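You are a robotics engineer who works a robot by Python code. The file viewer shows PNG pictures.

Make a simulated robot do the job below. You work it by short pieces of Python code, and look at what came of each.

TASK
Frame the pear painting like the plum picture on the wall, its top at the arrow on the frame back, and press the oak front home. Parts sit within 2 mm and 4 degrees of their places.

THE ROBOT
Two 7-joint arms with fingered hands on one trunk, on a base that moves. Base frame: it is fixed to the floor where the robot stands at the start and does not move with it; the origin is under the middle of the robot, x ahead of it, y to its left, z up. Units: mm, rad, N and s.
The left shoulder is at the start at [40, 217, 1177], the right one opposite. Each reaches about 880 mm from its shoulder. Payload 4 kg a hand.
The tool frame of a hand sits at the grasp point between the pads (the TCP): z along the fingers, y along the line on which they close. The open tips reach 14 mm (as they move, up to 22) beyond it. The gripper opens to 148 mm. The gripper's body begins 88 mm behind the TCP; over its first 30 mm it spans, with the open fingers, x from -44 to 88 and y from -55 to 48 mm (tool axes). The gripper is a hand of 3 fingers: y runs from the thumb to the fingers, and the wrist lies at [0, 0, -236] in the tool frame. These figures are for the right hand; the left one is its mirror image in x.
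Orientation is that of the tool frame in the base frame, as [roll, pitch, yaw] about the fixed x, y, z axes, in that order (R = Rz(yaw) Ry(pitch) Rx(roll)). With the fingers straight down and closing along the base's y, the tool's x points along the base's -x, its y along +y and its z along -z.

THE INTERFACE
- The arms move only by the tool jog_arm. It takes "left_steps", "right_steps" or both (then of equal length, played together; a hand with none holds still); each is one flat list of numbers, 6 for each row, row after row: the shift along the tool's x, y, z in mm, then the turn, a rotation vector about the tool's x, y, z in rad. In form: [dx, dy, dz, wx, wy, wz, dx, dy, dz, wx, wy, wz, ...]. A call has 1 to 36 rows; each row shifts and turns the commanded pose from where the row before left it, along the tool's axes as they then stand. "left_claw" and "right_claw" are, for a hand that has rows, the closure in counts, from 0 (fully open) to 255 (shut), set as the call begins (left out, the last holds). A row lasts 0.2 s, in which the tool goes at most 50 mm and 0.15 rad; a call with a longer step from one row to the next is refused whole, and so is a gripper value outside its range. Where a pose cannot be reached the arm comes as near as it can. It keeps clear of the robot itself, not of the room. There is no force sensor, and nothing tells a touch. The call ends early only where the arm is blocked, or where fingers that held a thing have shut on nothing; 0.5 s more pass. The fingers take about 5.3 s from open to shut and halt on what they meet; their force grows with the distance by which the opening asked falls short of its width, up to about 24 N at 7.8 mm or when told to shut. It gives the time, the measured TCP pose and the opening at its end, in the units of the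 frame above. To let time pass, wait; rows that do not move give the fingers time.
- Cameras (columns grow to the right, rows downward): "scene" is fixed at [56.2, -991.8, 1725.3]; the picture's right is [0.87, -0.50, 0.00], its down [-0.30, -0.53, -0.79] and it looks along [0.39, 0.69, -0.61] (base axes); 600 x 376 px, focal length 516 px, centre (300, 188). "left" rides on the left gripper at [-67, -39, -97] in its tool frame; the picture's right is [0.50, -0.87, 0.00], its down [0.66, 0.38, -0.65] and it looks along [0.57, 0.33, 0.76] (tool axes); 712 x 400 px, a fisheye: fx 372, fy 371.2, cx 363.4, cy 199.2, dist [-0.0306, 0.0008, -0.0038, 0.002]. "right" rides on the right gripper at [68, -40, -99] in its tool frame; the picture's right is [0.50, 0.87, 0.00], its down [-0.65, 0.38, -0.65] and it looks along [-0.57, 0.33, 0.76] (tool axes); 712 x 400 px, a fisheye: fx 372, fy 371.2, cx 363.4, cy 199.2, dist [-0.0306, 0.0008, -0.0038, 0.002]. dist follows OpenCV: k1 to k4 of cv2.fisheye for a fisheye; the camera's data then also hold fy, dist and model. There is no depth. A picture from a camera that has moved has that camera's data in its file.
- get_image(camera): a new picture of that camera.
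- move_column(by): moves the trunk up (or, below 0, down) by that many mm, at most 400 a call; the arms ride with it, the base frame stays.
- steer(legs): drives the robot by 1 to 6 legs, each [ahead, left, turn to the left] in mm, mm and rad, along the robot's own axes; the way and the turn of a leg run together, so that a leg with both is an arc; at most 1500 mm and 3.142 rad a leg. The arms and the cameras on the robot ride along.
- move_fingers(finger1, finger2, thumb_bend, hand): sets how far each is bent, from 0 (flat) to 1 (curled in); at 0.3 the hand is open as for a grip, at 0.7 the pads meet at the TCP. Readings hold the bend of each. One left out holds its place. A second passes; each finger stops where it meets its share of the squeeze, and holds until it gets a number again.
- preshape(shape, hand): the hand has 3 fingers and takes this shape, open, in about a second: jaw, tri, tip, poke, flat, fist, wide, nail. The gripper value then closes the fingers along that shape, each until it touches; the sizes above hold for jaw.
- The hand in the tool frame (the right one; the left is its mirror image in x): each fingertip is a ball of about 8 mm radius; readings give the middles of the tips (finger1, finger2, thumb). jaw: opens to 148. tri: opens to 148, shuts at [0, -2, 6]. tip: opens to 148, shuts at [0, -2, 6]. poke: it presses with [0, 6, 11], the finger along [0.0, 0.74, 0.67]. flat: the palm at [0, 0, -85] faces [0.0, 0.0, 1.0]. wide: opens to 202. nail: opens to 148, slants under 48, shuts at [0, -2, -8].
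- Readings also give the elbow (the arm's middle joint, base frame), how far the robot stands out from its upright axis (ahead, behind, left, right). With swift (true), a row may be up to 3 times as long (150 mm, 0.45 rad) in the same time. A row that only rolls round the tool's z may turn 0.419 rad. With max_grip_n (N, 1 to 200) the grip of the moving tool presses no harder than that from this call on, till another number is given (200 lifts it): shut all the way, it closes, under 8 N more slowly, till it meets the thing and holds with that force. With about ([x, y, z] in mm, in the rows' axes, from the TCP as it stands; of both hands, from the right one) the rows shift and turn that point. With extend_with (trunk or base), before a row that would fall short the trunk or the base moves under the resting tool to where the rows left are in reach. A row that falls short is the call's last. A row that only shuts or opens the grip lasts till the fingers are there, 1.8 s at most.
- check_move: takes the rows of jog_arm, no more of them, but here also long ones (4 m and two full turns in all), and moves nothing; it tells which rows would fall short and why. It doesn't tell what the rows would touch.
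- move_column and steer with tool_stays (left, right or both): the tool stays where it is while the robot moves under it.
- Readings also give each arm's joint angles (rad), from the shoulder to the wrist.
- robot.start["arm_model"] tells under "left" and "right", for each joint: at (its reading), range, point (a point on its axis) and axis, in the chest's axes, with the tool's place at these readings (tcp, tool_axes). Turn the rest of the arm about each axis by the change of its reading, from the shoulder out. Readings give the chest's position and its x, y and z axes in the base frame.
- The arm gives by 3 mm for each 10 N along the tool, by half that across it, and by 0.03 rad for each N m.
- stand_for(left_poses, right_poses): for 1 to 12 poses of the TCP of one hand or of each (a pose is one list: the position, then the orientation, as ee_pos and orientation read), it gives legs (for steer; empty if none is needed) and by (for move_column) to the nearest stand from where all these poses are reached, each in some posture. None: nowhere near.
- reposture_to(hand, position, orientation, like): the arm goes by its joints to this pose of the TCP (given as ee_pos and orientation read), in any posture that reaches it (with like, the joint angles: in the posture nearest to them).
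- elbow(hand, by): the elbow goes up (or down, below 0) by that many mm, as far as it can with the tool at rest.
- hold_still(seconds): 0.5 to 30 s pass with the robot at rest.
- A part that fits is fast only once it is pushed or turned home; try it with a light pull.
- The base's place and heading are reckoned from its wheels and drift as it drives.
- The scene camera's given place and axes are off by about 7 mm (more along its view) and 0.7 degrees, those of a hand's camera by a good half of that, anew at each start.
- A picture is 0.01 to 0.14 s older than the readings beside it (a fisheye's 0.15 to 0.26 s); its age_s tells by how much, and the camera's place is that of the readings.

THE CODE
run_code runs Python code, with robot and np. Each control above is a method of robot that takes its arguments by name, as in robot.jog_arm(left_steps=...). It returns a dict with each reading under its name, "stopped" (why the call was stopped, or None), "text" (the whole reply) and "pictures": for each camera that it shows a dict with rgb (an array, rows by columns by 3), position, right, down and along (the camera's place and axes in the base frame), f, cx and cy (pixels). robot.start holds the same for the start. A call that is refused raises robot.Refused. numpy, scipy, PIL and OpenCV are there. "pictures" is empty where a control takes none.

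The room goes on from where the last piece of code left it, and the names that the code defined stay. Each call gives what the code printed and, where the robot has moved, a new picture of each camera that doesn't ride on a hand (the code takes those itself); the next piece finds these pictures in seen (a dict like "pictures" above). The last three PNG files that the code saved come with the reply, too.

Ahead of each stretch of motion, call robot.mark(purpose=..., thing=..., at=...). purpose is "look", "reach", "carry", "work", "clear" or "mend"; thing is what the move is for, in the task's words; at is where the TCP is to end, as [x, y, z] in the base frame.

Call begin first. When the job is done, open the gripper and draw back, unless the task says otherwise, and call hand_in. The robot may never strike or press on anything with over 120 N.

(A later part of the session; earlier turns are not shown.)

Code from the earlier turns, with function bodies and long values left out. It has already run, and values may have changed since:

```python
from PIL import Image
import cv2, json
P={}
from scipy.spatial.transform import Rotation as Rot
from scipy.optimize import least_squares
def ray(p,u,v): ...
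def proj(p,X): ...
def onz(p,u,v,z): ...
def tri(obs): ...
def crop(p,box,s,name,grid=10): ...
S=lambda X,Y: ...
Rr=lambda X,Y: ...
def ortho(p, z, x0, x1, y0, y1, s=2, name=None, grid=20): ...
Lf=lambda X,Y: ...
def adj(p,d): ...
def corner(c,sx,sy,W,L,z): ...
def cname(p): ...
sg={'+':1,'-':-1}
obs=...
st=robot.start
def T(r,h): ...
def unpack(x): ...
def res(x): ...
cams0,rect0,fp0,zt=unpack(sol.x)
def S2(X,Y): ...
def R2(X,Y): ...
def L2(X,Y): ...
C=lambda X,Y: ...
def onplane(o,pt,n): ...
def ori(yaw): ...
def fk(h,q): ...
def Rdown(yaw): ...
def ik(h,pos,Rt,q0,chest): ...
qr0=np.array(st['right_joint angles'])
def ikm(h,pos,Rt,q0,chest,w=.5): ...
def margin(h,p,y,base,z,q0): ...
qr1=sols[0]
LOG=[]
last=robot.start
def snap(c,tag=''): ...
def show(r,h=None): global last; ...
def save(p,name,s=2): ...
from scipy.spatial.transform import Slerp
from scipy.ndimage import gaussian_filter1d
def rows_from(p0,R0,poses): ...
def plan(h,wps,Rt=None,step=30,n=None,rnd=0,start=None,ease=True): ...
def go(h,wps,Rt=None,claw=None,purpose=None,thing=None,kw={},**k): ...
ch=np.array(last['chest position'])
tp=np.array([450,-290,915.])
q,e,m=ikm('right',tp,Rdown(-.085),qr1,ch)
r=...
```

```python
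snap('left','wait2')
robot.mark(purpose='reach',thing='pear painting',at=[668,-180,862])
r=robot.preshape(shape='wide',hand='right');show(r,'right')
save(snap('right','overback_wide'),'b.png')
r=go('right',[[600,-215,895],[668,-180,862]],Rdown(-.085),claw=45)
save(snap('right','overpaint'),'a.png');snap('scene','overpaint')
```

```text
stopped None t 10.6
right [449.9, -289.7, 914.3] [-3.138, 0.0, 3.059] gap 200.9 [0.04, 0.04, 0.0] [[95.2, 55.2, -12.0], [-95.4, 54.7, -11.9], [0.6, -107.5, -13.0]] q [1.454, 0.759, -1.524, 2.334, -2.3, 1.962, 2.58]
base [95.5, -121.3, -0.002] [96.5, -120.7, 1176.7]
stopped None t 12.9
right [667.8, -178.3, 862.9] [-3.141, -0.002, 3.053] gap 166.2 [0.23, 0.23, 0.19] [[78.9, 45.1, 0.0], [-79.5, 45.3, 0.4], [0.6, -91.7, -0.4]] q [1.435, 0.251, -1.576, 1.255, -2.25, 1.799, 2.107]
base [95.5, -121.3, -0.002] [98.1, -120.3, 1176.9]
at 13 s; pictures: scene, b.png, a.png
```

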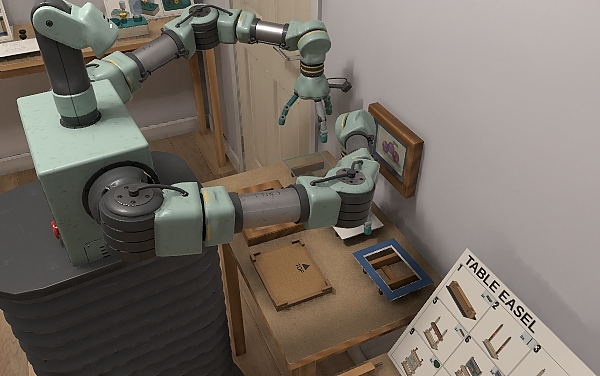

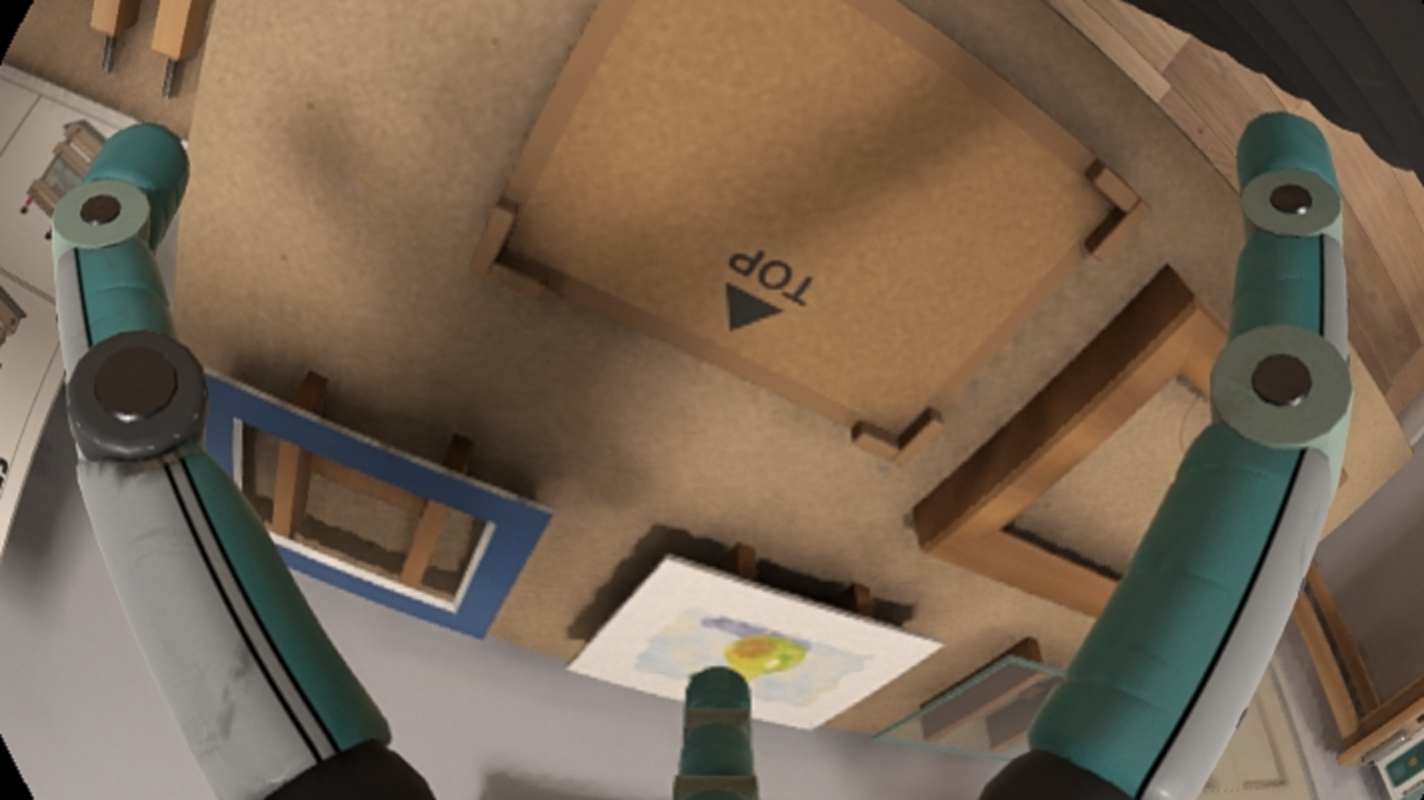

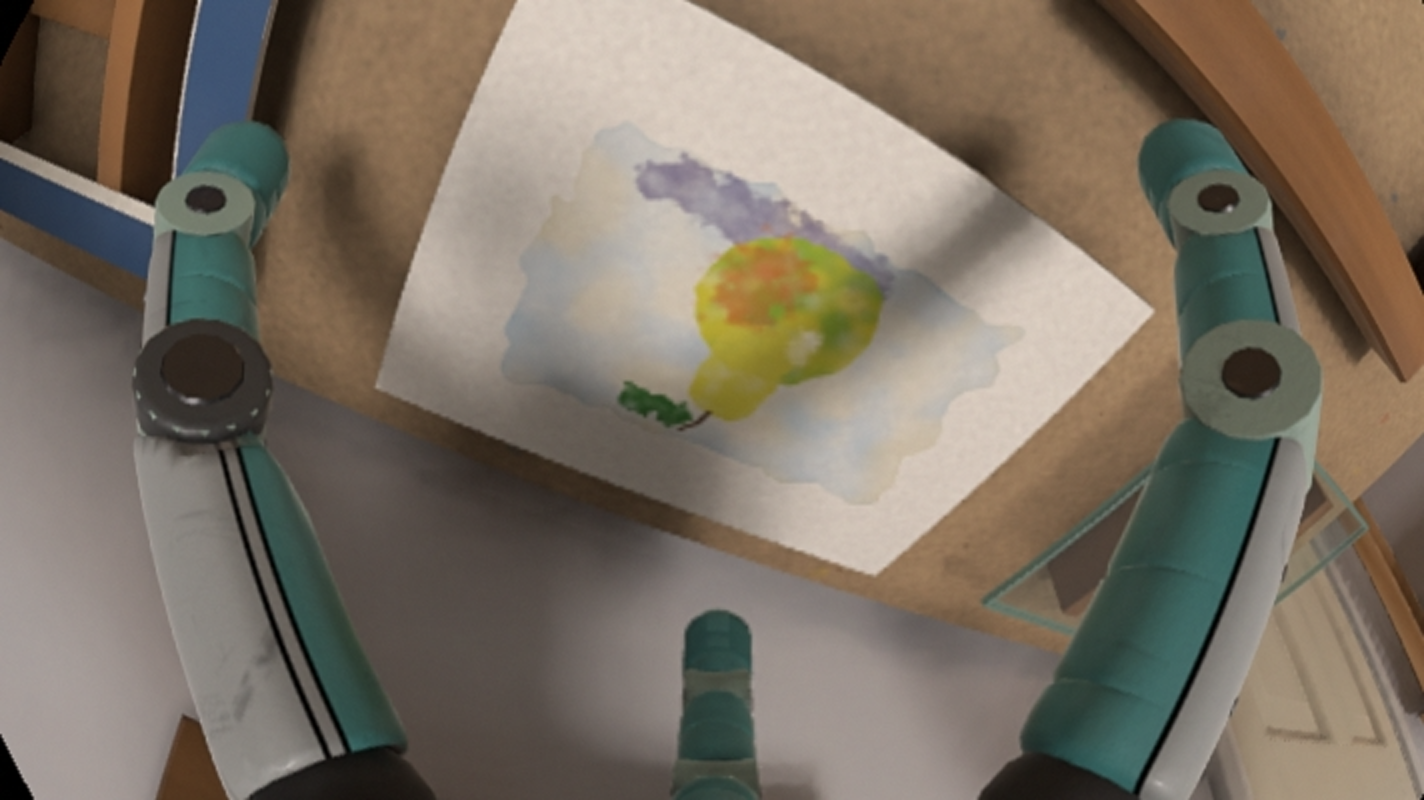

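```python
for c in ('right','left'):
    P[c]['cam']=c;P[c]['tag']='start';P[c]['T']=T(st,c);P[c]['tips']=np.array(st[c+'_fingertips'])
P['scene']['cam']='scene';P['scene']['tag']='start'
def pic(c,t): return [p for p in list(P.values())+LOG if p['cam']==c and p['tag']==t][-1]
for p in [P['right']]+LOG:
    if p['cam']!='scene':
        t,Rm=p['T'];print(p['cam'],p['tag'],Rm.T@(p['position']-t),Rm.T@p['along'])
p=pic('right','overpaint')
im=p['rgb'].copy()
print(proj(p,[p['T'][0]+p['T'][1]@t for t in p['tips']]))
def tile(items,name,s=8,hw=24,cols=4):
    out=[]
    for p,(u,v) in items:
        x0=int(round(u))-hw;y0=int(round(v))-hw
        im=cv2.copyMakeBorder(p['rgb'],100,100,100,100,cv2.BORDER_CONSTANT)[y0+100:y0+100+2*hw,x0+100:x0+100+2*hw]
        c=np.ascontiguousarray(cv2.resize(im,None,fx=s,fy=s,interpolation=cv2.INTER_CUBIC))
        cv2.putText(c,f'{x0},{y0}',(2,12),0,.45,(255,255,0),1)
        cv2.drawMarker(c,(int((u-x0+.5)*s),int((v-y0+.5)*s)),(255,0,0),cv2.MARKER_CROSS,8,1)
        out.append(c)
    while len(out)%cols:out.append(out[0]*0)
    Image.fromarray(np.vstack([np.hstack(out[i:i+cols]) for i in range(0,len(out),cols)])).save(name)
it=[]
for c,t in (('right','overback'),('right','overpaint'),('left','wait')):
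    p=pic(c,t)
    for tp_ in p['tips']: it.append((p,proj(p,p['T'][0]+p['T'][1]@tp_)))
tile(it,'a.png',6,36,3)
crop(pic('right','overback_wide'),(225,60,590,250),4,'b.png')
crop(pic('left','wait'),(560,20,712,190),7,'c.png')
```

```text
right start [ 68.838 -39.15  -99.854] [-0.566  0.329  0.755]
right stand [ 68.238 -38.751 -97.923] [-0.566  0.331  0.756]
left stand [-67.781 -37.786 -96.628] [0.566 0.328 0.756]
left wait [-67.728 -37.816 -96.696] [0.567 0.326 0.757]
right overback [ 67.545 -38.961 -99.161] [-0.565  0.329  0.757]
left wait2 [-67.524 -38.741 -97.621] [0.566 0.328 0.756]
right overback_wide [ 67.446 -38.952 -99.161] [-0.565  0.329  0.757]
right overpaint [  67.867  -39.601 -100.041] [-0.567  0.328  0.756]
[[603.473  74.638]
 [363.201 318.935]
 [121.403  74.789]]
at 13 s; pictures: a.png, b.png, c.png
```

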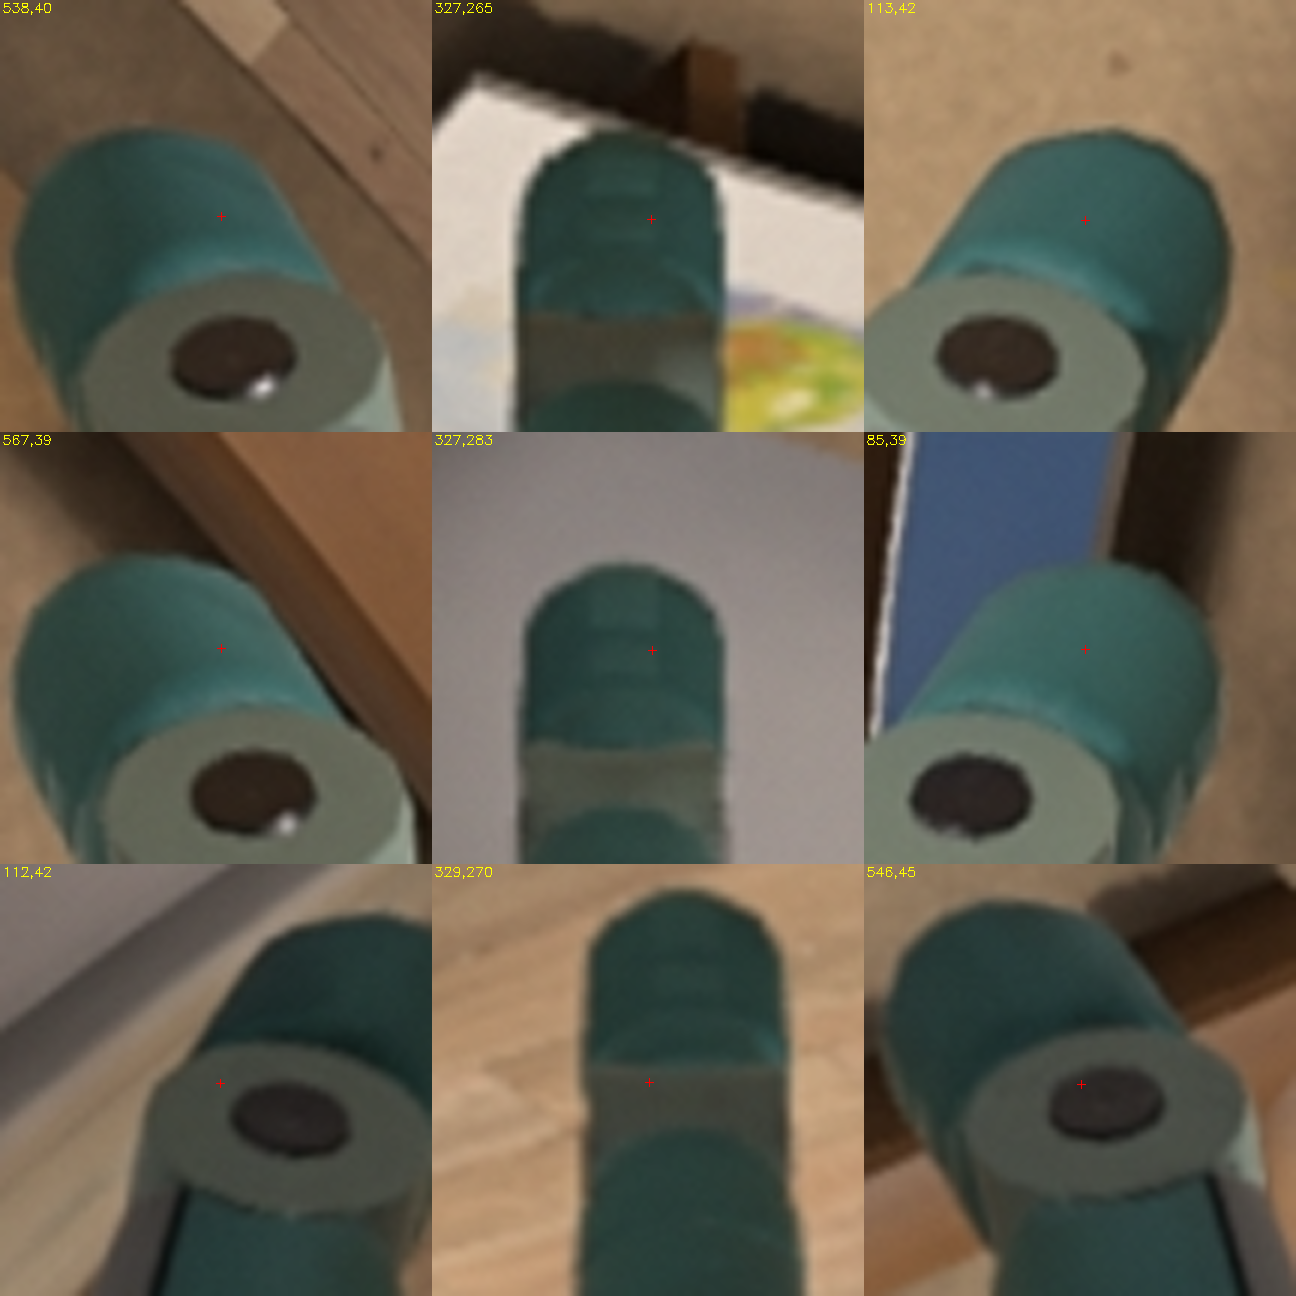

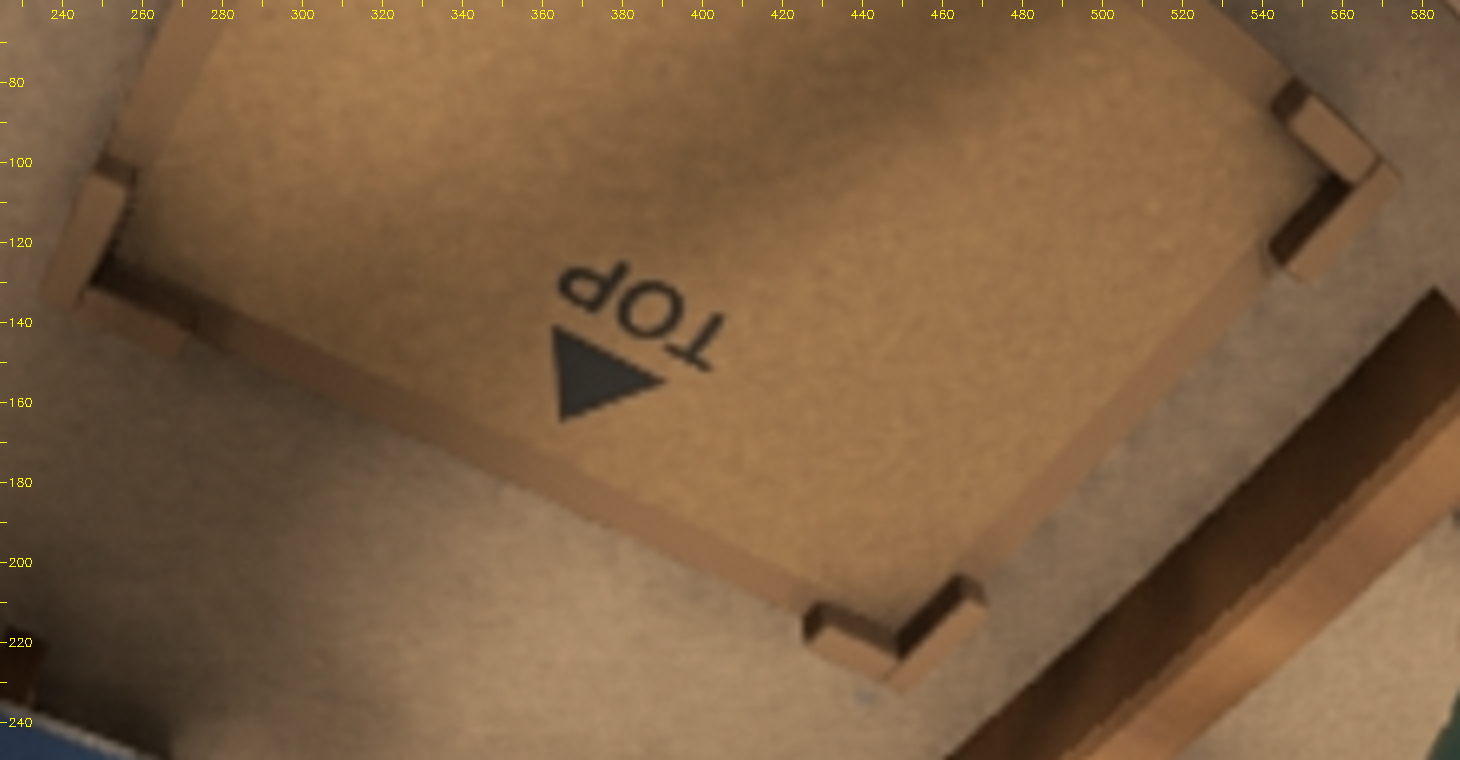

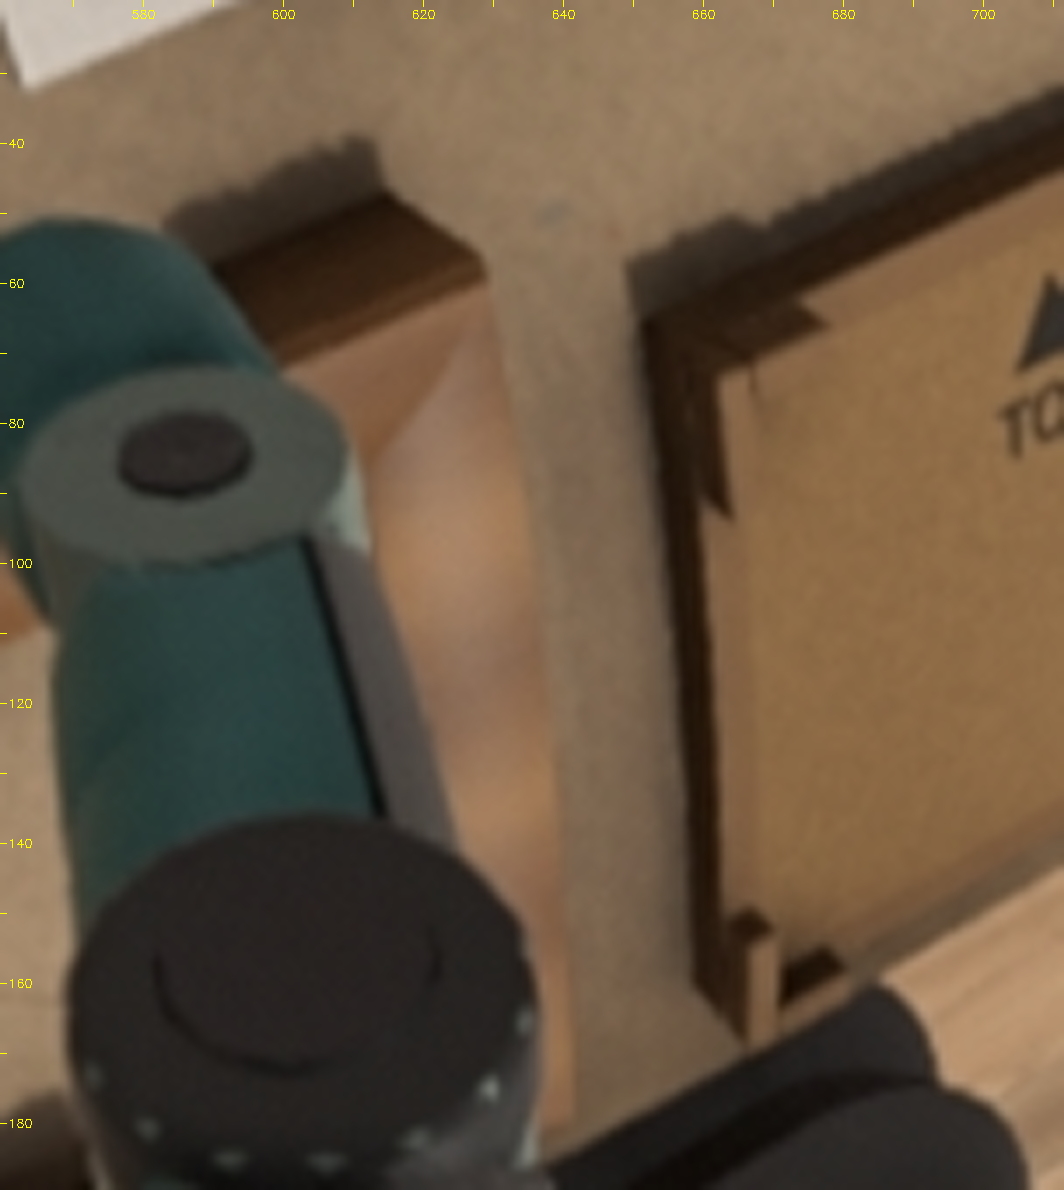

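```python
from scipy.ndimage import map_coordinates
def axes(p): return np.stack([p['right'],p['down'],p['along']],1)
MN={}
for c in ('right','left'):
    ps=[p for p in [P[c]]+LOG if p['cam']==c]
    MN[c]=(np.mean([p['T'][1].T@(p['position']-p['T'][0]) for p in ps],0),Rot.from_matrix([p['T'][1].T@axes(p) for p in ps]).mean().as_matrix())
print(MN)
V={};PR={}
def par(n,v,sd=None,mu=None):
    V[n]=np.atleast_1d(np.array(v,float))
    if sd is not None: PR[n]=(V[n].copy() if mu is None else np.array(mu,float),np.array(sd,float))
par('M_right',np.zeros(6),[3,3,4,.008,.008,.008]);par('M_left',np.zeros(6),[3,3,4,.008,.008,.008]);par('M_scene',np.zeros(6),[6,6,10,.012,.012,.012])
par('odo',np.zeros(3),[3,3,.005]);par('Rtip',8.2,.5)
def mk(p,pos,A):
    q=dict(p);q['position']=pos;q['right'],q['down'],q['along']=A.T;return q
def rv(w): return cv2.Rodrigues(np.array(w,float))[0]
def key(p): return 'N_'+p['cam']+'_'+p['tag']
def cam(p,V_=None):
    V_=V if V_ is None else V_
    if 'A' not in p: p['A']=Rot.from_matrix(axes(p)).as_matrix()
    A=p['A'];pos=p['position'];m=V_['M_'+p['cam']]
    pos=pos+A@m[:3];A=A@rv(m[3:])
    if key(p) in V_:
        d=V_[key(p)];pos=pos+d[:3];A=rv(d[3:])@A
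    if p['tag']=='start' and p['cam']!='scene':
        o=V_['odo'];Rz=rv([0,0,o[2]]);pos=Rz@pos+[o[0],o[1],0];A=Rz@A
    return mk(p,pos,A)
def camT(p,V_=None):
    V_=V if V_ is None else V_
    pos,A=MN[p['cam']];m=V_['M_'+p['cam']];return mk(p,pos+A@m[:3],A@rv(m[3:]))
def toolpose(p,V_=None):
    c=cam(p,V_);t=camT(p,V_);Rm=axes(c)@axes(t).T;return c['position']-Rm@t['position'],Rm
def use(p):
    if p['cam']!='scene' and key(p) not in V: par(key(p),np.zeros(6),[.35,.35,.35,.0012,.0012,.0012])
    return p
def teal(p):
    f=p['rgb'].astype(float);return (f[...,1]-f[...,0])/(f.sum(-1)+20)
def tipobs(p):
    out=[];tl=teal(p);c=camT(p)
    for i,t in enumerate(p['tips']):
        uv=proj(c,t);m=tl>.09
        if p['cam']=='left' and not V['M_left'].any(): uv=uv+[[22,-5],[6,-15],[-12,-8]][i]
        a0={True:(-np.pi*.95,-np.pi*.05)}.get(i==1) or ((-np.pi*1.05,-np.pi*.3) if uv[0]>360 else (-np.pi*.7,np.pi*.05))
        pts=[]
        for a in np.linspace(*a0,10):
            rr=np.arange(8,34,.25);L_=uv+rr[:,None]*[np.cos(a),np.sin(a)]
            col=np.stack([map_coordinates(p['rgb'][...,k].astype(float),L_.T[::-1],order=1) for k in range(3)],1)
            tt=map_coordinates(tl,L_.T[::-1],order=1);j=np.argmax(tt<.06)
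            g=np.linalg.norm(gaussian_filter1d(col,3,axis=0,order=1),axis=1);g[:max(j-8,0)]=0;g[j+8:]=0
            pts.append(L_[np.argmax(g)])
        out.append((p,i,np.array(pts)))
    return out
def loc(c,x,y,z):
    a=c[2];return np.array([c[0]+np.cos(a)*x-np.sin(a)*y,c[1]+np.sin(a)*x+np.cos(a)*y,z])
for k in 'pmgbo': par(k,rect0[k][0])
par('WLp',[120,160]);par('WLm',[120,160]);par('WLg',[120,160]);par('zp',820);par('zm',820);par('zg',820);par('zt',791)
par('WLo',[160,200]);par('zo',814);par('WLi',[107,146]);par('zi',812)
par('WLb',[135,174]);par('zb',801);par('zk',810);par('WLk',[122,162])
SH={'p':('p','WLp','zp'),'m':('m','WLm','zm'),'g':('g','WLg','zg'),'o':('o','WLo','zo'),'u':('o','WLo','zt'),'i':('o','WLi','zi'),'b':('b','WLb','zb'),'c':('b','WLb','zt'),'k':('b','WLk','zk'),'K':('b','WLb','zk')}
def pt(k,V_=None):
    V_=V if V_ is None else V_
    if k in V_: return V_[k] if len(V_[k])==3 else np.r_[V_[k],V_['zb' if k[0]=='A' else 'zt']]
    c,WL,z=[V_[n] for n in SH[k[:-2]]];return loc(c,sg[k[-2]]*WL[0]/2,sg[k[-1]]*WL[1]/2,z[0])
PTS=[];EDG=[];TIP=[]
def addp(p,d,s=2,o=(0,0),sd=.7):
    use(p)
    for k,(X,Y) in d.items(): PTS.append((p,k,np.array([o[0]+X/s-.5,o[1]+Y/s-.5]),sd))
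for k,(p,u,v) in obs:
    if k[0]=='b':k='K'+k[1:]
    PTS.append((use(p),k,np.array([u,v]),1.5 if k[0]=='K' else .7))
R1,R2_,R3,L1,L2_=pic('right','stand'),pic('right','overback_wide'),pic('right','overpaint'),pic('left','stand'),pic('left','wait')
addp(R1,{'m--':(667,238),'m-+':(866,353),'m++':(768,458),'m+-':(579,367),'p--':(917,389),'p-+':(1046,470),'p++':(947,548),'p+-':(815,483)})
addp(R2_,{'m-+':(553,512),'m++':(484,639),'p--':(666,556),'p-+':(943,645),'p++':(810,729),'p+-':(566,669),'g--':(1010,655),'g+-':(872,738),'u--':(1169,263),'o--':(1197,301),'o+-':(922,551),'u+-':(911,513)})
addp(R3,{'p-+':(1155,311),'p++':(876,575),'p+-':(375,386),'g+-':(981,602),'g-+':(1369,527)})
addp(L1,{'g-+':(401,110),'o++':(543,114),'o-+':(664,309),'o--':(944,208),'i++':(601,127),'i-+':(680,265),'i--':(896,184),'i+-':(835,30)})
addp(L2_,{'g++':(493,66),'g-+':(671,291),'g--':(1021,119),'p-+':(1127,65),'o++':(880,289),'u++':(868,261),'o-+':(989,492),'o+-':(1257,114),'u+-':(1231,95)})
par('A0',[500,-262]);par('A1',[485,-252]);par('A2',[485,-272]);par('T1',[565,-425]);par('T2',[495,-423]);par('T3',[540,-170]);par('T4',[400,-380])
addp(R2_,{'k+-':(90,286),'k++':(897,657),'k-+':(1352,186),'A0':(560,423),'A1':(667,381),'A2':(552,324),'T3':(866,696)},4,(225,60))
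addp(R2_,{'T1':(310,106),'T2':(495,40)})
addp(P['right'],{'k+-':(580,414),'k++':(974,652),'k-+':(1224,406),'A0':(806,508),'A1':(863,489),'A2':(806,457),'T1':(296,382),'T2':(378,220),'T4':(640,32)},4,(180,10))
addp(P['scene'],{'A0':(689,751),'A1':(642,744),'A2':(664,781),'T1':(1024,1016),'T2':(873,1086),'T4':(596,1105)},6,(195,140))
addp(R1,{'A0':(987,256),'A1':(1011,248),'A2':(991,232),'T1':(735,181),'T2':(795,100),'T4':(937,17)})
addp(L1,{'A1':(1075,20),'A2':(1104,10)})
addp(L2_,{'T3':(553,214),'c++':(640,321),'A0':(1049,274),'A1':(1016,373),'c-+':(694,988)},7,(560,20))
for p in (pic('right','overback'),R2_,R3,L2_): TIP+=tipobs(p)
def resid(V_,sel=None):
    r=[];cc={}
    def C_(p):
        if id(p) not in cc: cc[id(p)]=cam(p,V_)
        return cc[id(p)]
    for p,k,uv,sd in PTS:
        if sel is None or sel(p): r.append((proj(C_(p),pt(k,V_))-uv)/sd)
    for p,k1,k2,D,sd in EDG:
        if sel is None or sel(p):
            c=C_(p);nn=np.cross(pt(k1,V_)-c['position'],pt(k2,V_)-c['position']);nn/=np.linalg.norm(nn)
            r.append(D@(axes(c).T@nn)*p['f']/sd)
    if sel is None:
      for j,(p,i,uvs) in enumerate(TIP):
        c=camT(p,V_);d=p['tips'][i]+V_['F%d'%j]-c['position'];L_=np.linalg.norm(d)
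        r.append((np.arccos(TD[j]@(axes(c).T@d)/L_)-np.arcsin(V_['Rtip'][0]/L_))*372/1.0)
    for n,(mu,sd) in PR.items(): r.append((V_[n]-mu)/sd)
    return np.concatenate(r)
def crays(p,uvs):
    q=mk(p,np.zeros(3),np.eye(3));return np.array([ray(q,*uv) for uv in uvs])
def solve(ns=None,sel=None,pr=True):
    global TD
    TD=[crays(p,uvs) for p,i,uvs in TIP]
    for j in range(len(TIP)):
        if 'F%d'%j not in V: par('F%d'%j,np.zeros(3),.45)
    ns=ns or list(V);ix=np.cumsum([0]+[len(V[n]) for n in ns]);x0=np.concatenate([V[n] for n in ns])
    def f(x):
        V_=dict(V);V_.update({n:x[ix[i]:ix[i+1]] for i,n in enumerate(ns)});return np.r_[resid(V_,sel),(x-x0)*1e-3]
    s=least_squares(f,x0,x_scale='jac',loss='soft_l1',f_scale=2.,max_nfev=25)
    sd=np.sqrt(np.diag(np.linalg.pinv(s.jac.T@s.jac)))
    for i,n in enumerate(ns):
        V[n]=s.x[ix[i]:ix[i+1]]
        if pr and n[0] not in 'FT':print(n,V[n].round(4),'+-',sd[ix[i]:ix[i+1]].round(3))
    print('cost',s.cost,len(s.fun))
np.set_printoptions(precision=4)
import time;t0=time.time();solve();print(time.time()-t0)
for p,k,uv,sd in PTS:
    e=proj(cam(p),pt(k))-uv
    if np.abs(e).max()>1.2:print(p['cam'],p['tag'],k,e)
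```

```text
{'right': (array([ 67.987, -39.083, -99.228]), array([[ 0.501, -0.655, -0.566],
       [ 0.866,  0.377,  0.329],
       [-0.002, -0.654,  0.756]])), 'left': (array([-68.205, -38.233, -96.979]), array([[ 0.501,  0.655,  0.566],
       [-0.866,  0.379,  0.327],
       [-0.   , -0.654,  0.757]]))}
M_right [ 1.8199 -2.9882 -5.3624 -0.0054 -0.0002 -0.0057] +- [0.394 0.353 0.352 0.002 0.002 0.002]
M_left [-2.0363  5.1199 -9.7967 -0.0015 -0.0048  0.    ] +- [0.572 0.605 0.566 0.003 0.003 0.002]
M_scene [-2.6219  0.8904  7.4891 -0.0084  0.0045 -0.007 ] +- [4.356 4.296 3.478 0.003 0.003 0.003]
odo [0.3016 0.2085 0.0003] +- [0.783 1.062 0.002]
Rtip [8.9024] +- [0.137]
p [ 678.7395 -163.2597   -0.0796] +- [0.73  0.48  0.003]
m [ 659.9834 -373.5054   -0.0547] +- [1.222 0.582 0.004]
g [695.1472  45.4886  -0.1098] +- [0.743 0.726 0.004]
b [ 453.9389 -255.2419   -0.0892] +- [0.688 0.631 0.003]
o [499.6645 -28.6872  -0.1024] +- [0.621 0.641 0.003]
WLp [120.2271 160.3678] +- [0.598 0.58 ]
WLm [120.5364 159.8336] +- [0.867 0.71 ]
WLg [120.1111 159.8587] +- [0.621 0.749]
zp [828.3608] +- [0.702]
zm [829.4812] +- [1.219]
zg [827.3842] +- [0.855]
zt [797.0693] +- [0.888]
WLo [159.4301 198.4341] +- [0.553 0.591]
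zo [821.1609] +- [0.818]
WLi [106.6062 147.3001] +- [0.752 0.79 ]
zi [818.559] +- [1.079]
WLb [135.1337 172.5813] +- [1.077 1.116]
zb [811.666] +- [0.979]
zk [819.3693] +- [1.324]
WLk [123.1058 160.8635] +- [0.949 1.089]
N_right_start [ 0.1643  0.2813 -0.2413  0.0009  0.0004 -0.0003] +- [0.353 0.376 0.357 0.001 0.001 0.001]
N_left_start [-0.1598 -0.2777  0.0449 -0.0016  0.0009  0.0003] +- [0.352 0.376 0.347 0.001 0.001 0.001]
N_right_stand [-0.0217 -0.0609  0.1073  0.0002 -0.0001 -0.0015] +- [0.333 0.335 0.344 0.001 0.001 0.001]
N_right_overback_wide [ 0.014   0.0849  0.4436 -0.0008 -0.0006  0.0028] +- [0.32  0.318 0.383 0.001 0.001 0.001]
N_right_overpaint [-1.0179 -0.2479 -0.236  -0.0005  0.0014  0.0008] +- [0.571 0.343 0.348 0.001 0.001 0.001]
N_left_stand [0.0839 0.0043 0.1865 0.0002 0.     0.0003] +- [0.338 0.331 0.353 0.001 0.001 0.001]
N_left_wait [ 0.721   0.2022 -0.2633  0.0011 -0.0032 -0.0004] +- [0.53  0.341 0.366 0.001 0.002 0.001]
A0 [ 505.9491 -259.5517] +- [0.757 0.652]
A1 [ 490.7565 -247.5425] +- [0.692 0.623]
A2 [ 489.2401 -269.2752] +- [0.698 0.602]
cost 827.3693623254743 629
7.651358127593994
scene start K-- [ 0.3862 -1.3029]
right start g++ [ 1.5856 -0.6991]
right start g-- [-1.2517 -0.362 ]
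right overback_wide g-- [-0.2354  1.7603]
right overback_wide u-- [-0.3472  1.3122]
right overback_wide u+- [ 0.9914 -2.185 ]
left wait o-+ [-0.2498  1.922 ]
right overback_wide T1 [-10.1597  72.7542]
right overback_wide T2 [-87.925  29.189]
right start T1 [ 1.4503 -0.4663]
right start T2 [ 2.242  -0.6954]
right stand T1 [ 1.3368 -0.877 ]
right stand T2 [ 1.4523 -1.5116]
left wait c-+ [ 0.3526 -1.5792]
at 13 s; pictures: none, as the robot has not moved
```

```python
PTS[:]=[o for o in PTS if not(o[0] is R2_ and o[1] in('T1','T2'))]
addp(R2_,{'T1':(283,257),'T2':(310,106)})
for c in('right','left'):PR['M_'+c]=(np.zeros(6),np.array([4,4,7,.008,.008,.008]))
def fmask(p):
    if p['cam']=='scene':return np.zeros(p['rgb'].shape[:2],bool)
    if 'mask' not in p:
        m=np.zeros(p['rgb'].shape[:2],np.uint8);c=camT(p)
        for i,t in enumerate(p['tips']):
            u,v=proj(c,t)
            if i==1: cv2.line(m,(int(u),int(v)),(int(u),420),1,48)
            else:
                s=1 if u>360 else -1
                cv2.line(m,(int(u),int(v)),(int(u+s*14),int(v+30)),1,60);cv2.line(m,(int(u+s*14),int(v+30)),(int(u+s*24),int(v+100)),1,62);cv2.line(m,(int(u+s*24),int(v+100)),(int(360+s*205),390),1,90)
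        p['mask']=m>0
    return p['mask']
def findedge(p,c,A_,B_,w=3,t0=.06,t1=.94,gap=6,thr=3,chan=None,out=None):
    n_=int(np.clip(np.linalg.norm(proj(c,A_)-proj(c,B_))/gap,4,60));t=np.linspace(t0,t1,n_)[:,None]
    uv=proj(c,A_+(B_-A_)*t);d=proj(c,A_+(B_-A_)*(t+.002))-uv;d/=np.linalg.norm(d,axis=1)[:,None];nr=np.c_[-d[:,1],d[:,0]]
    if out is not None: nr*=np.sign(np.sum((proj(c,A_+(B_-A_)*t+out)-uv)*nr,1))[:,None]
    H,W=p['rgb'].shape[:2];m=fmask(p);res_=[];f=p['rgb'].astype(float);rr=np.arange(-w-2,w+2.01,.125)
    for q,n2 in zip(uv,nr):
        if not(4<q[0]<W-5 and 4<q[1]<H-5) or m[int(q[1]),int(q[0])]:continue
        L_=q+rr[:,None]*n2;col=np.stack([map_coordinates(f[...,k],L_.T[::-1],order=1,mode='nearest') for k in range(3)],1)
        g=gaussian_filter1d(col,6,axis=0,order=1)*8
        g=np.linalg.norm(g,axis=1) if chan is None else g@np.array(chan)
        g[:16]=0;g[-16:]=0;j=np.argmax(g)
        if g[j]>thr and 16<j<len(rr)-17:res_.append(L_[j])
    return np.array(res_)
SIDES={'x-':('--','-+'),'x+':('+-','++'),'y-':('--','+-'),'y+':('-+','++')}
OUT={'x-':[-1,0,0],'x+':[1,0,0],'y-':[0,-1,0],'y+':[0,1,0]}
def adde(p,k,sides=SIDES,sd=.8,**kw):
    use(p)
    for s in sides:
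        k1,k2=[k+e for e in SIDES[s]]
        EDG[:]=[e for e in EDG if not(e[0] is p and e[1]==k1 and e[2]==k2)]
        uv=findedge(p,cam(p),pt(k1),pt(k2),out=np.array(OUT[s]),**kw)
        if len(uv)>1:EDG.append((p,k1,k2,crays(p,uv),sd))
for p in (P['right'],R1,R2_,R3): adde(p,'p',chan=[-.6,-.6,-.6],thr=8)
adde(L2_,'p',chan=[-.6,-.6,-.6],thr=8)
for p in (P['right'],R1,R2_,R3): adde(p,'m',chan=[1,0,-1],thr=5,sides=['x+','y+'] if p is not R3 else ['x+'])
par('WLd',[120,160]);SH['d']=('b','WLd','zb')
adde(R2_,'d',chan=[-1,-1,1],thr=2,t0=.2,t1=.8)
solve()
def draw(p,ks,name=None,s=2,box=None,c=None,extra=[]):
    im=np.ascontiguousarray(cv2.resize(p['rgb'],None,fx=s,fy=s,interpolation=cv2.INTER_CUBIC));c=c or cam(p)
    cols=[(255,0,0),(0,255,0),(0,128,255),(255,255,0),(255,0,255),(0,255,255)]
    for i,Q in enumerate([[pt(k+e) for e in('--','-+','++','+-')] for k in ks]+extra):
        for j in range(4):
            uv=proj(c,Q[j]+(Q[(j+1)%4]-Q[j])*np.linspace(0,1,41)[:,None])
            for q in uv: cv2.circle(im,tuple(int(round(v)) for v in (q+.5)*s-.5),1,cols[i%6],-1)
    if box: im=im[box[1]*s:box[3]*s,box[0]*s:box[2]*s]
    if name:Image.fromarray(im).save(name)
    return im
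draw(R2_,'pmgdkK','a.png',3,(90,0,620,400));draw(R3,'pmg','b.png')
im=np.ascontiguousarray(cv2.resize(R3['rgb'],None,fx=2,fy=2))
tile([(p,proj(camT(p),p['tips'][i])) for p,i,uv in TIP],'c.png',5,32,3)
```

```text
M_right [ 1.3102 -2.6822 -5.5362 -0.0034  0.0025 -0.0025] +- [0.336 0.327 0.349 0.001 0.001 0.001]
M_left [-2.1885  4.7506 -9.7519 -0.0044 -0.0047 -0.0001] +- [0.563 0.602 0.546 0.003 0.003 0.002]
M_scene [-0.3589 -0.546   6.2311 -0.0092  0.0024 -0.0057] +- [4.195 4.226 3.252 0.003 0.003 0.003]
odo [ 0.7601 -0.5476  0.002 ] +- [0.739 0.997 0.002]
Rtip [8.8972] +- [0.136]
p [ 677.7991 -163.097    -0.0834] +- [0.644 0.464 0.002]
m [ 660.0538 -373.0227   -0.055 ] +- [0.818 0.514 0.003]
g [694.4901  46.1163  -0.1095] +- [0.737 0.698 0.003]
b [ 453.5184 -254.352    -0.0925] +- [0.517 0.505 0.002]
o [499.2084 -28.0663  -0.1021] +- [0.626 0.611 0.002]
WLp [121.3915 161.1537] +- [0.311 0.339]
WLm [121.4091 160.0833] +- [0.601 0.584]
WLg [120.1955 160.3628] +- [0.593 0.721]
zp [828.1899] +- [0.526]
zm [828.6763] +- [0.785]
zg [827.3208] +- [0.722]
zt [798.1636] +- [0.712]
WLo [159.4363 198.4163] +- [0.53  0.577]
zo [821.5468] +- [0.703]
WLi [106.6051 147.3614] +- [0.742 0.782]
zi [818.8113] +- [0.975]
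WLb [134.9732 173.7824] +- [0.989 1.088]
zb [811.4722] +- [0.855]
zk [818.9384] +- [0.987]
WLk [123.2522 161.3189] +- [0.828 0.864]
N_right_start [ 0.214   0.2544 -0.1899  0.0004  0.0007 -0.0004] +- [0.361 0.369 0.339 0.001 0.001 0.001]
N_left_start [-0.2023 -0.2634  0.0504 -0.0015  0.0011  0.0002] +- [0.359 0.372 0.347 0.001 0.001 0.001]
N_right_stand [ 0.2274 -0.1487 -0.0076 -0.0012 -0.0005 -0.0011] +- [0.351 0.339 0.333 0.001 0.001 0.001]
N_right_overback_wide [-0.1916  0.324   0.0686  0.0016  0.0003  0.0011] +- [0.328 0.337 0.3   0.001 0.001 0.001]
N_right_overpaint [-2.7869 -0.7348  0.143  -0.0012  0.0006  0.0006] +- [0.556 0.418 0.313 0.001 0.001 0.001]
N_left_stand [ 0.142   0.0162  0.1817  0.0002 -0.0003  0.0003] +- [0.343 0.331 0.351 0.001 0.001 0.001]
N_left_wait [ 0.7018  0.3933 -0.2564  0.0015 -0.0024 -0.0004] +- [0.511 0.383 0.361 0.001 0.002 0.001]
A0 [ 505.3153 -259.0314] +- [0.725 0.636]
A1 [ 490.1771 -246.9523] +- [0.669 0.613]
A2 [ 488.6192 -268.7151] +- [0.674 0.59 ]
WLd [118.5485 158.6132] +- [0.472 0.621]
cost 303.22639376100585 1178
at 13 s; pictures: a.png, b.png, c.png
```

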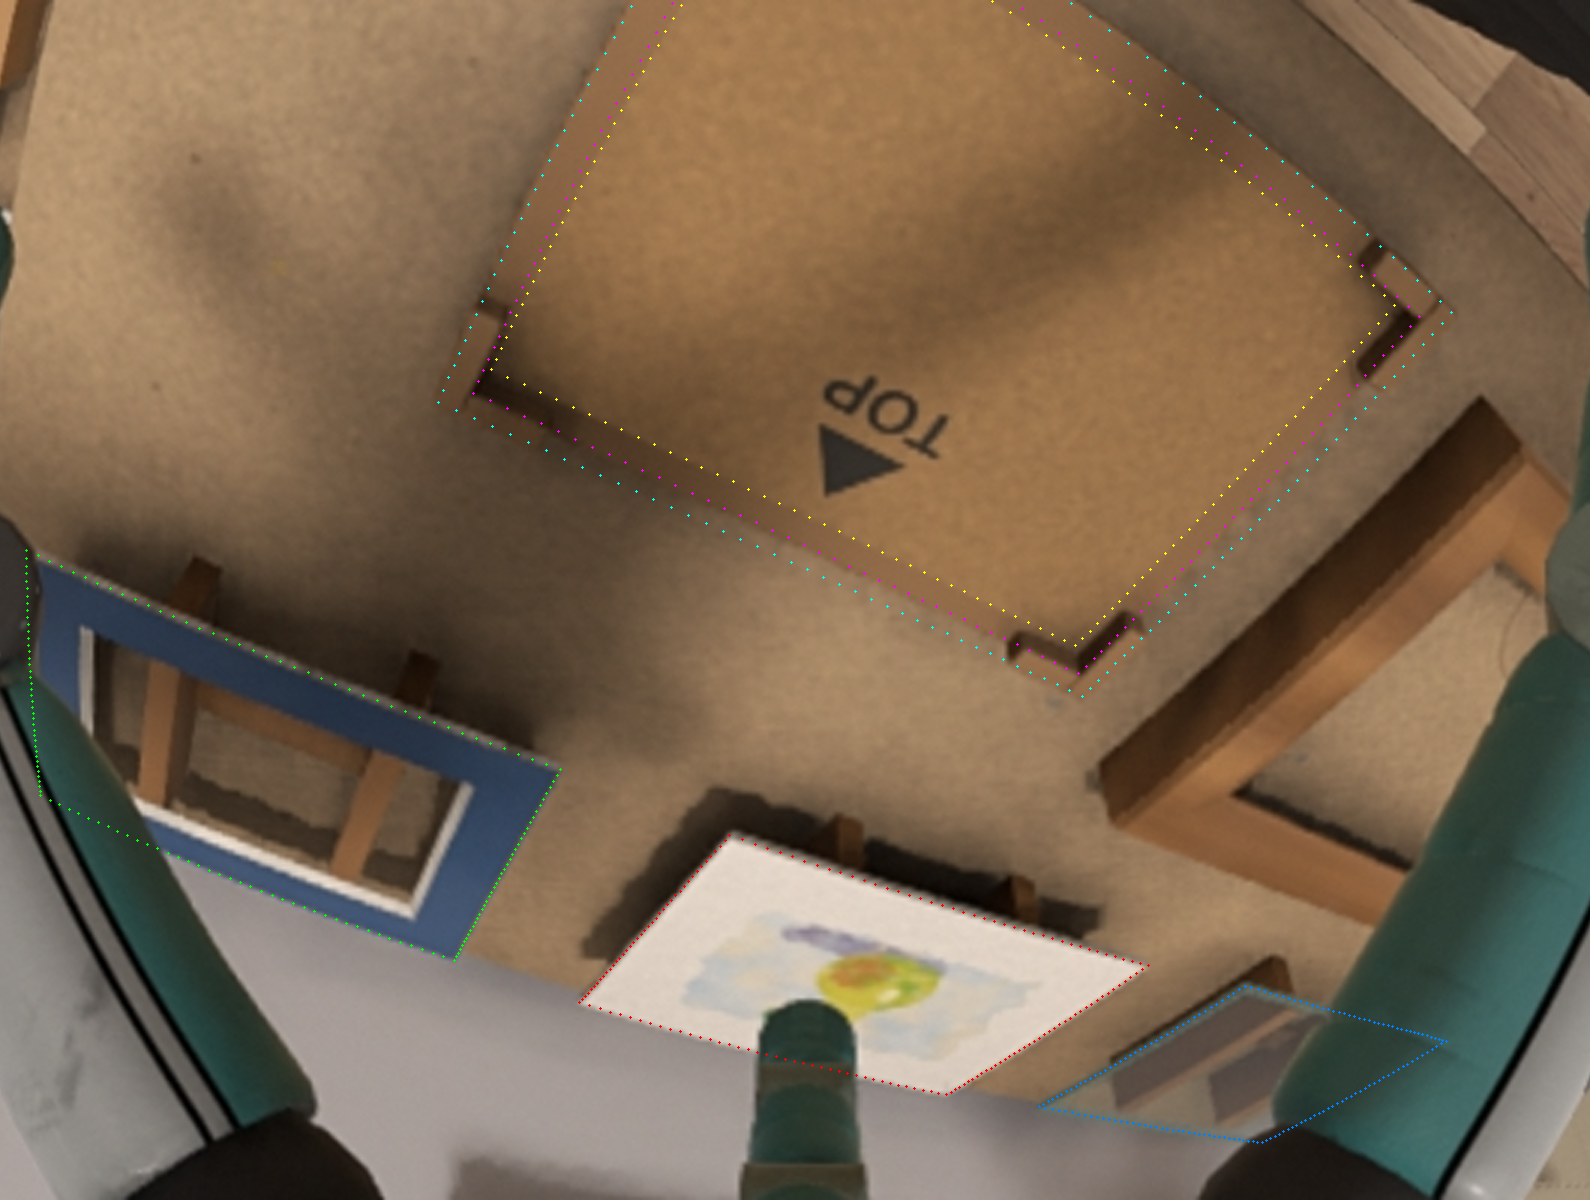

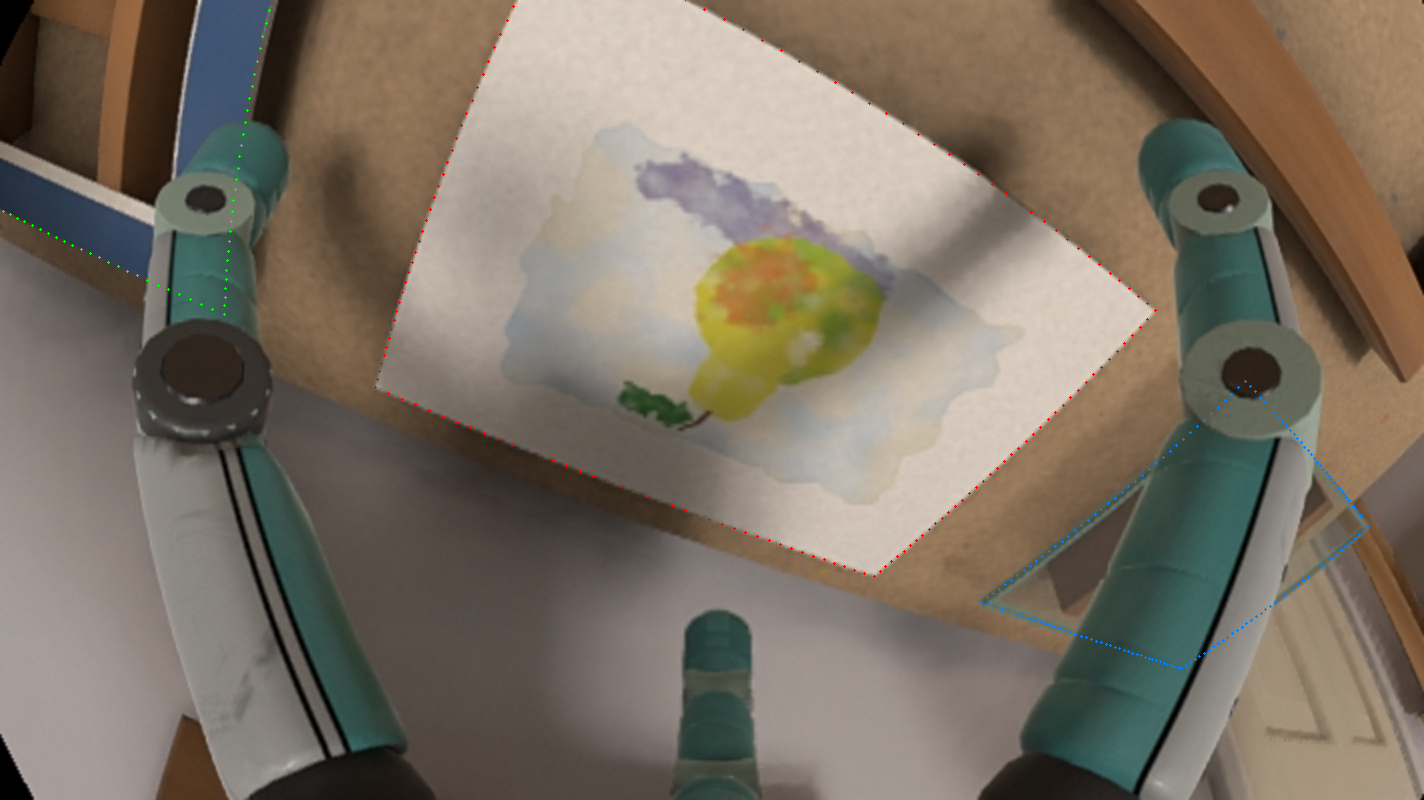

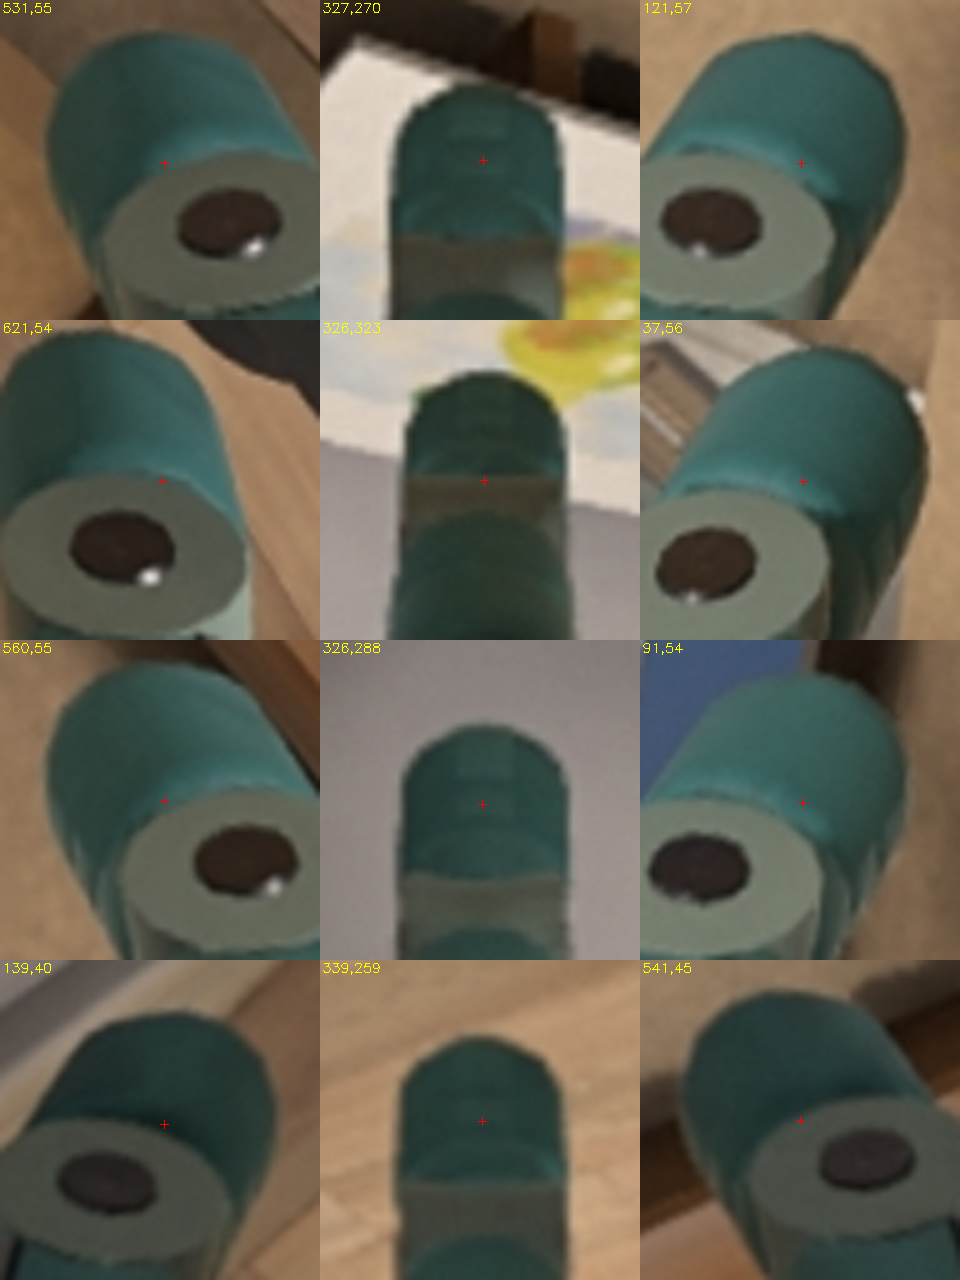

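```python
R3b=snap('right','overpaint2');L3=snap('left','wait3')
print(R3['position'],R3b['position'],R3['along'],R3b['along'],R3b['age_s'])
def shift(a,b,box):
    x0,y0,x1,y1=box;g=lambda p:cv2.cvtColor(p['rgb'],cv2.COLOR_RGB2GRAY)[y0:y1,x0:x1].astype(np.float32)
    return cv2.findTransformECC(g(a),g(b),np.eye(2,3,dtype=np.float32),cv2.MOTION_TRANSLATION)[1][:,2]
print(shift(R3,R3b,(250,50,520,260)),shift(R3,R3b,(330,300,390,380)),shift(pic('right','overback'),R2_,(340,110,420,180)),shift(L2_,L3,(240,10,520,160)),shift(L2_,pic('left','wait2'),(240,10,520,160)))
print(L2_['position'],pic('left','wait2')['position'],L3['position'])
print(robot.get_image(camera='right')['text'])
```

```text
[ 596.9 -211.7  963.1] [ 596.9 -211.7  963.1] [ 0.5918  0.2762 -0.7573] [ 0.5918  0.2762 -0.7573] 0.199
[0.0014 0.0035] [-0.0057 -0.0267] [-1.27   -0.0765] [ 1.0668 -1.3593] [ 0.3884 -1.2388]
[ 756.8    8.5 1080.7] [ 757.1    9.7 1081.1] [ 756.5   10.3 1081.6]
taken
at 13 s; pictures: none, as the robot has not moved
```

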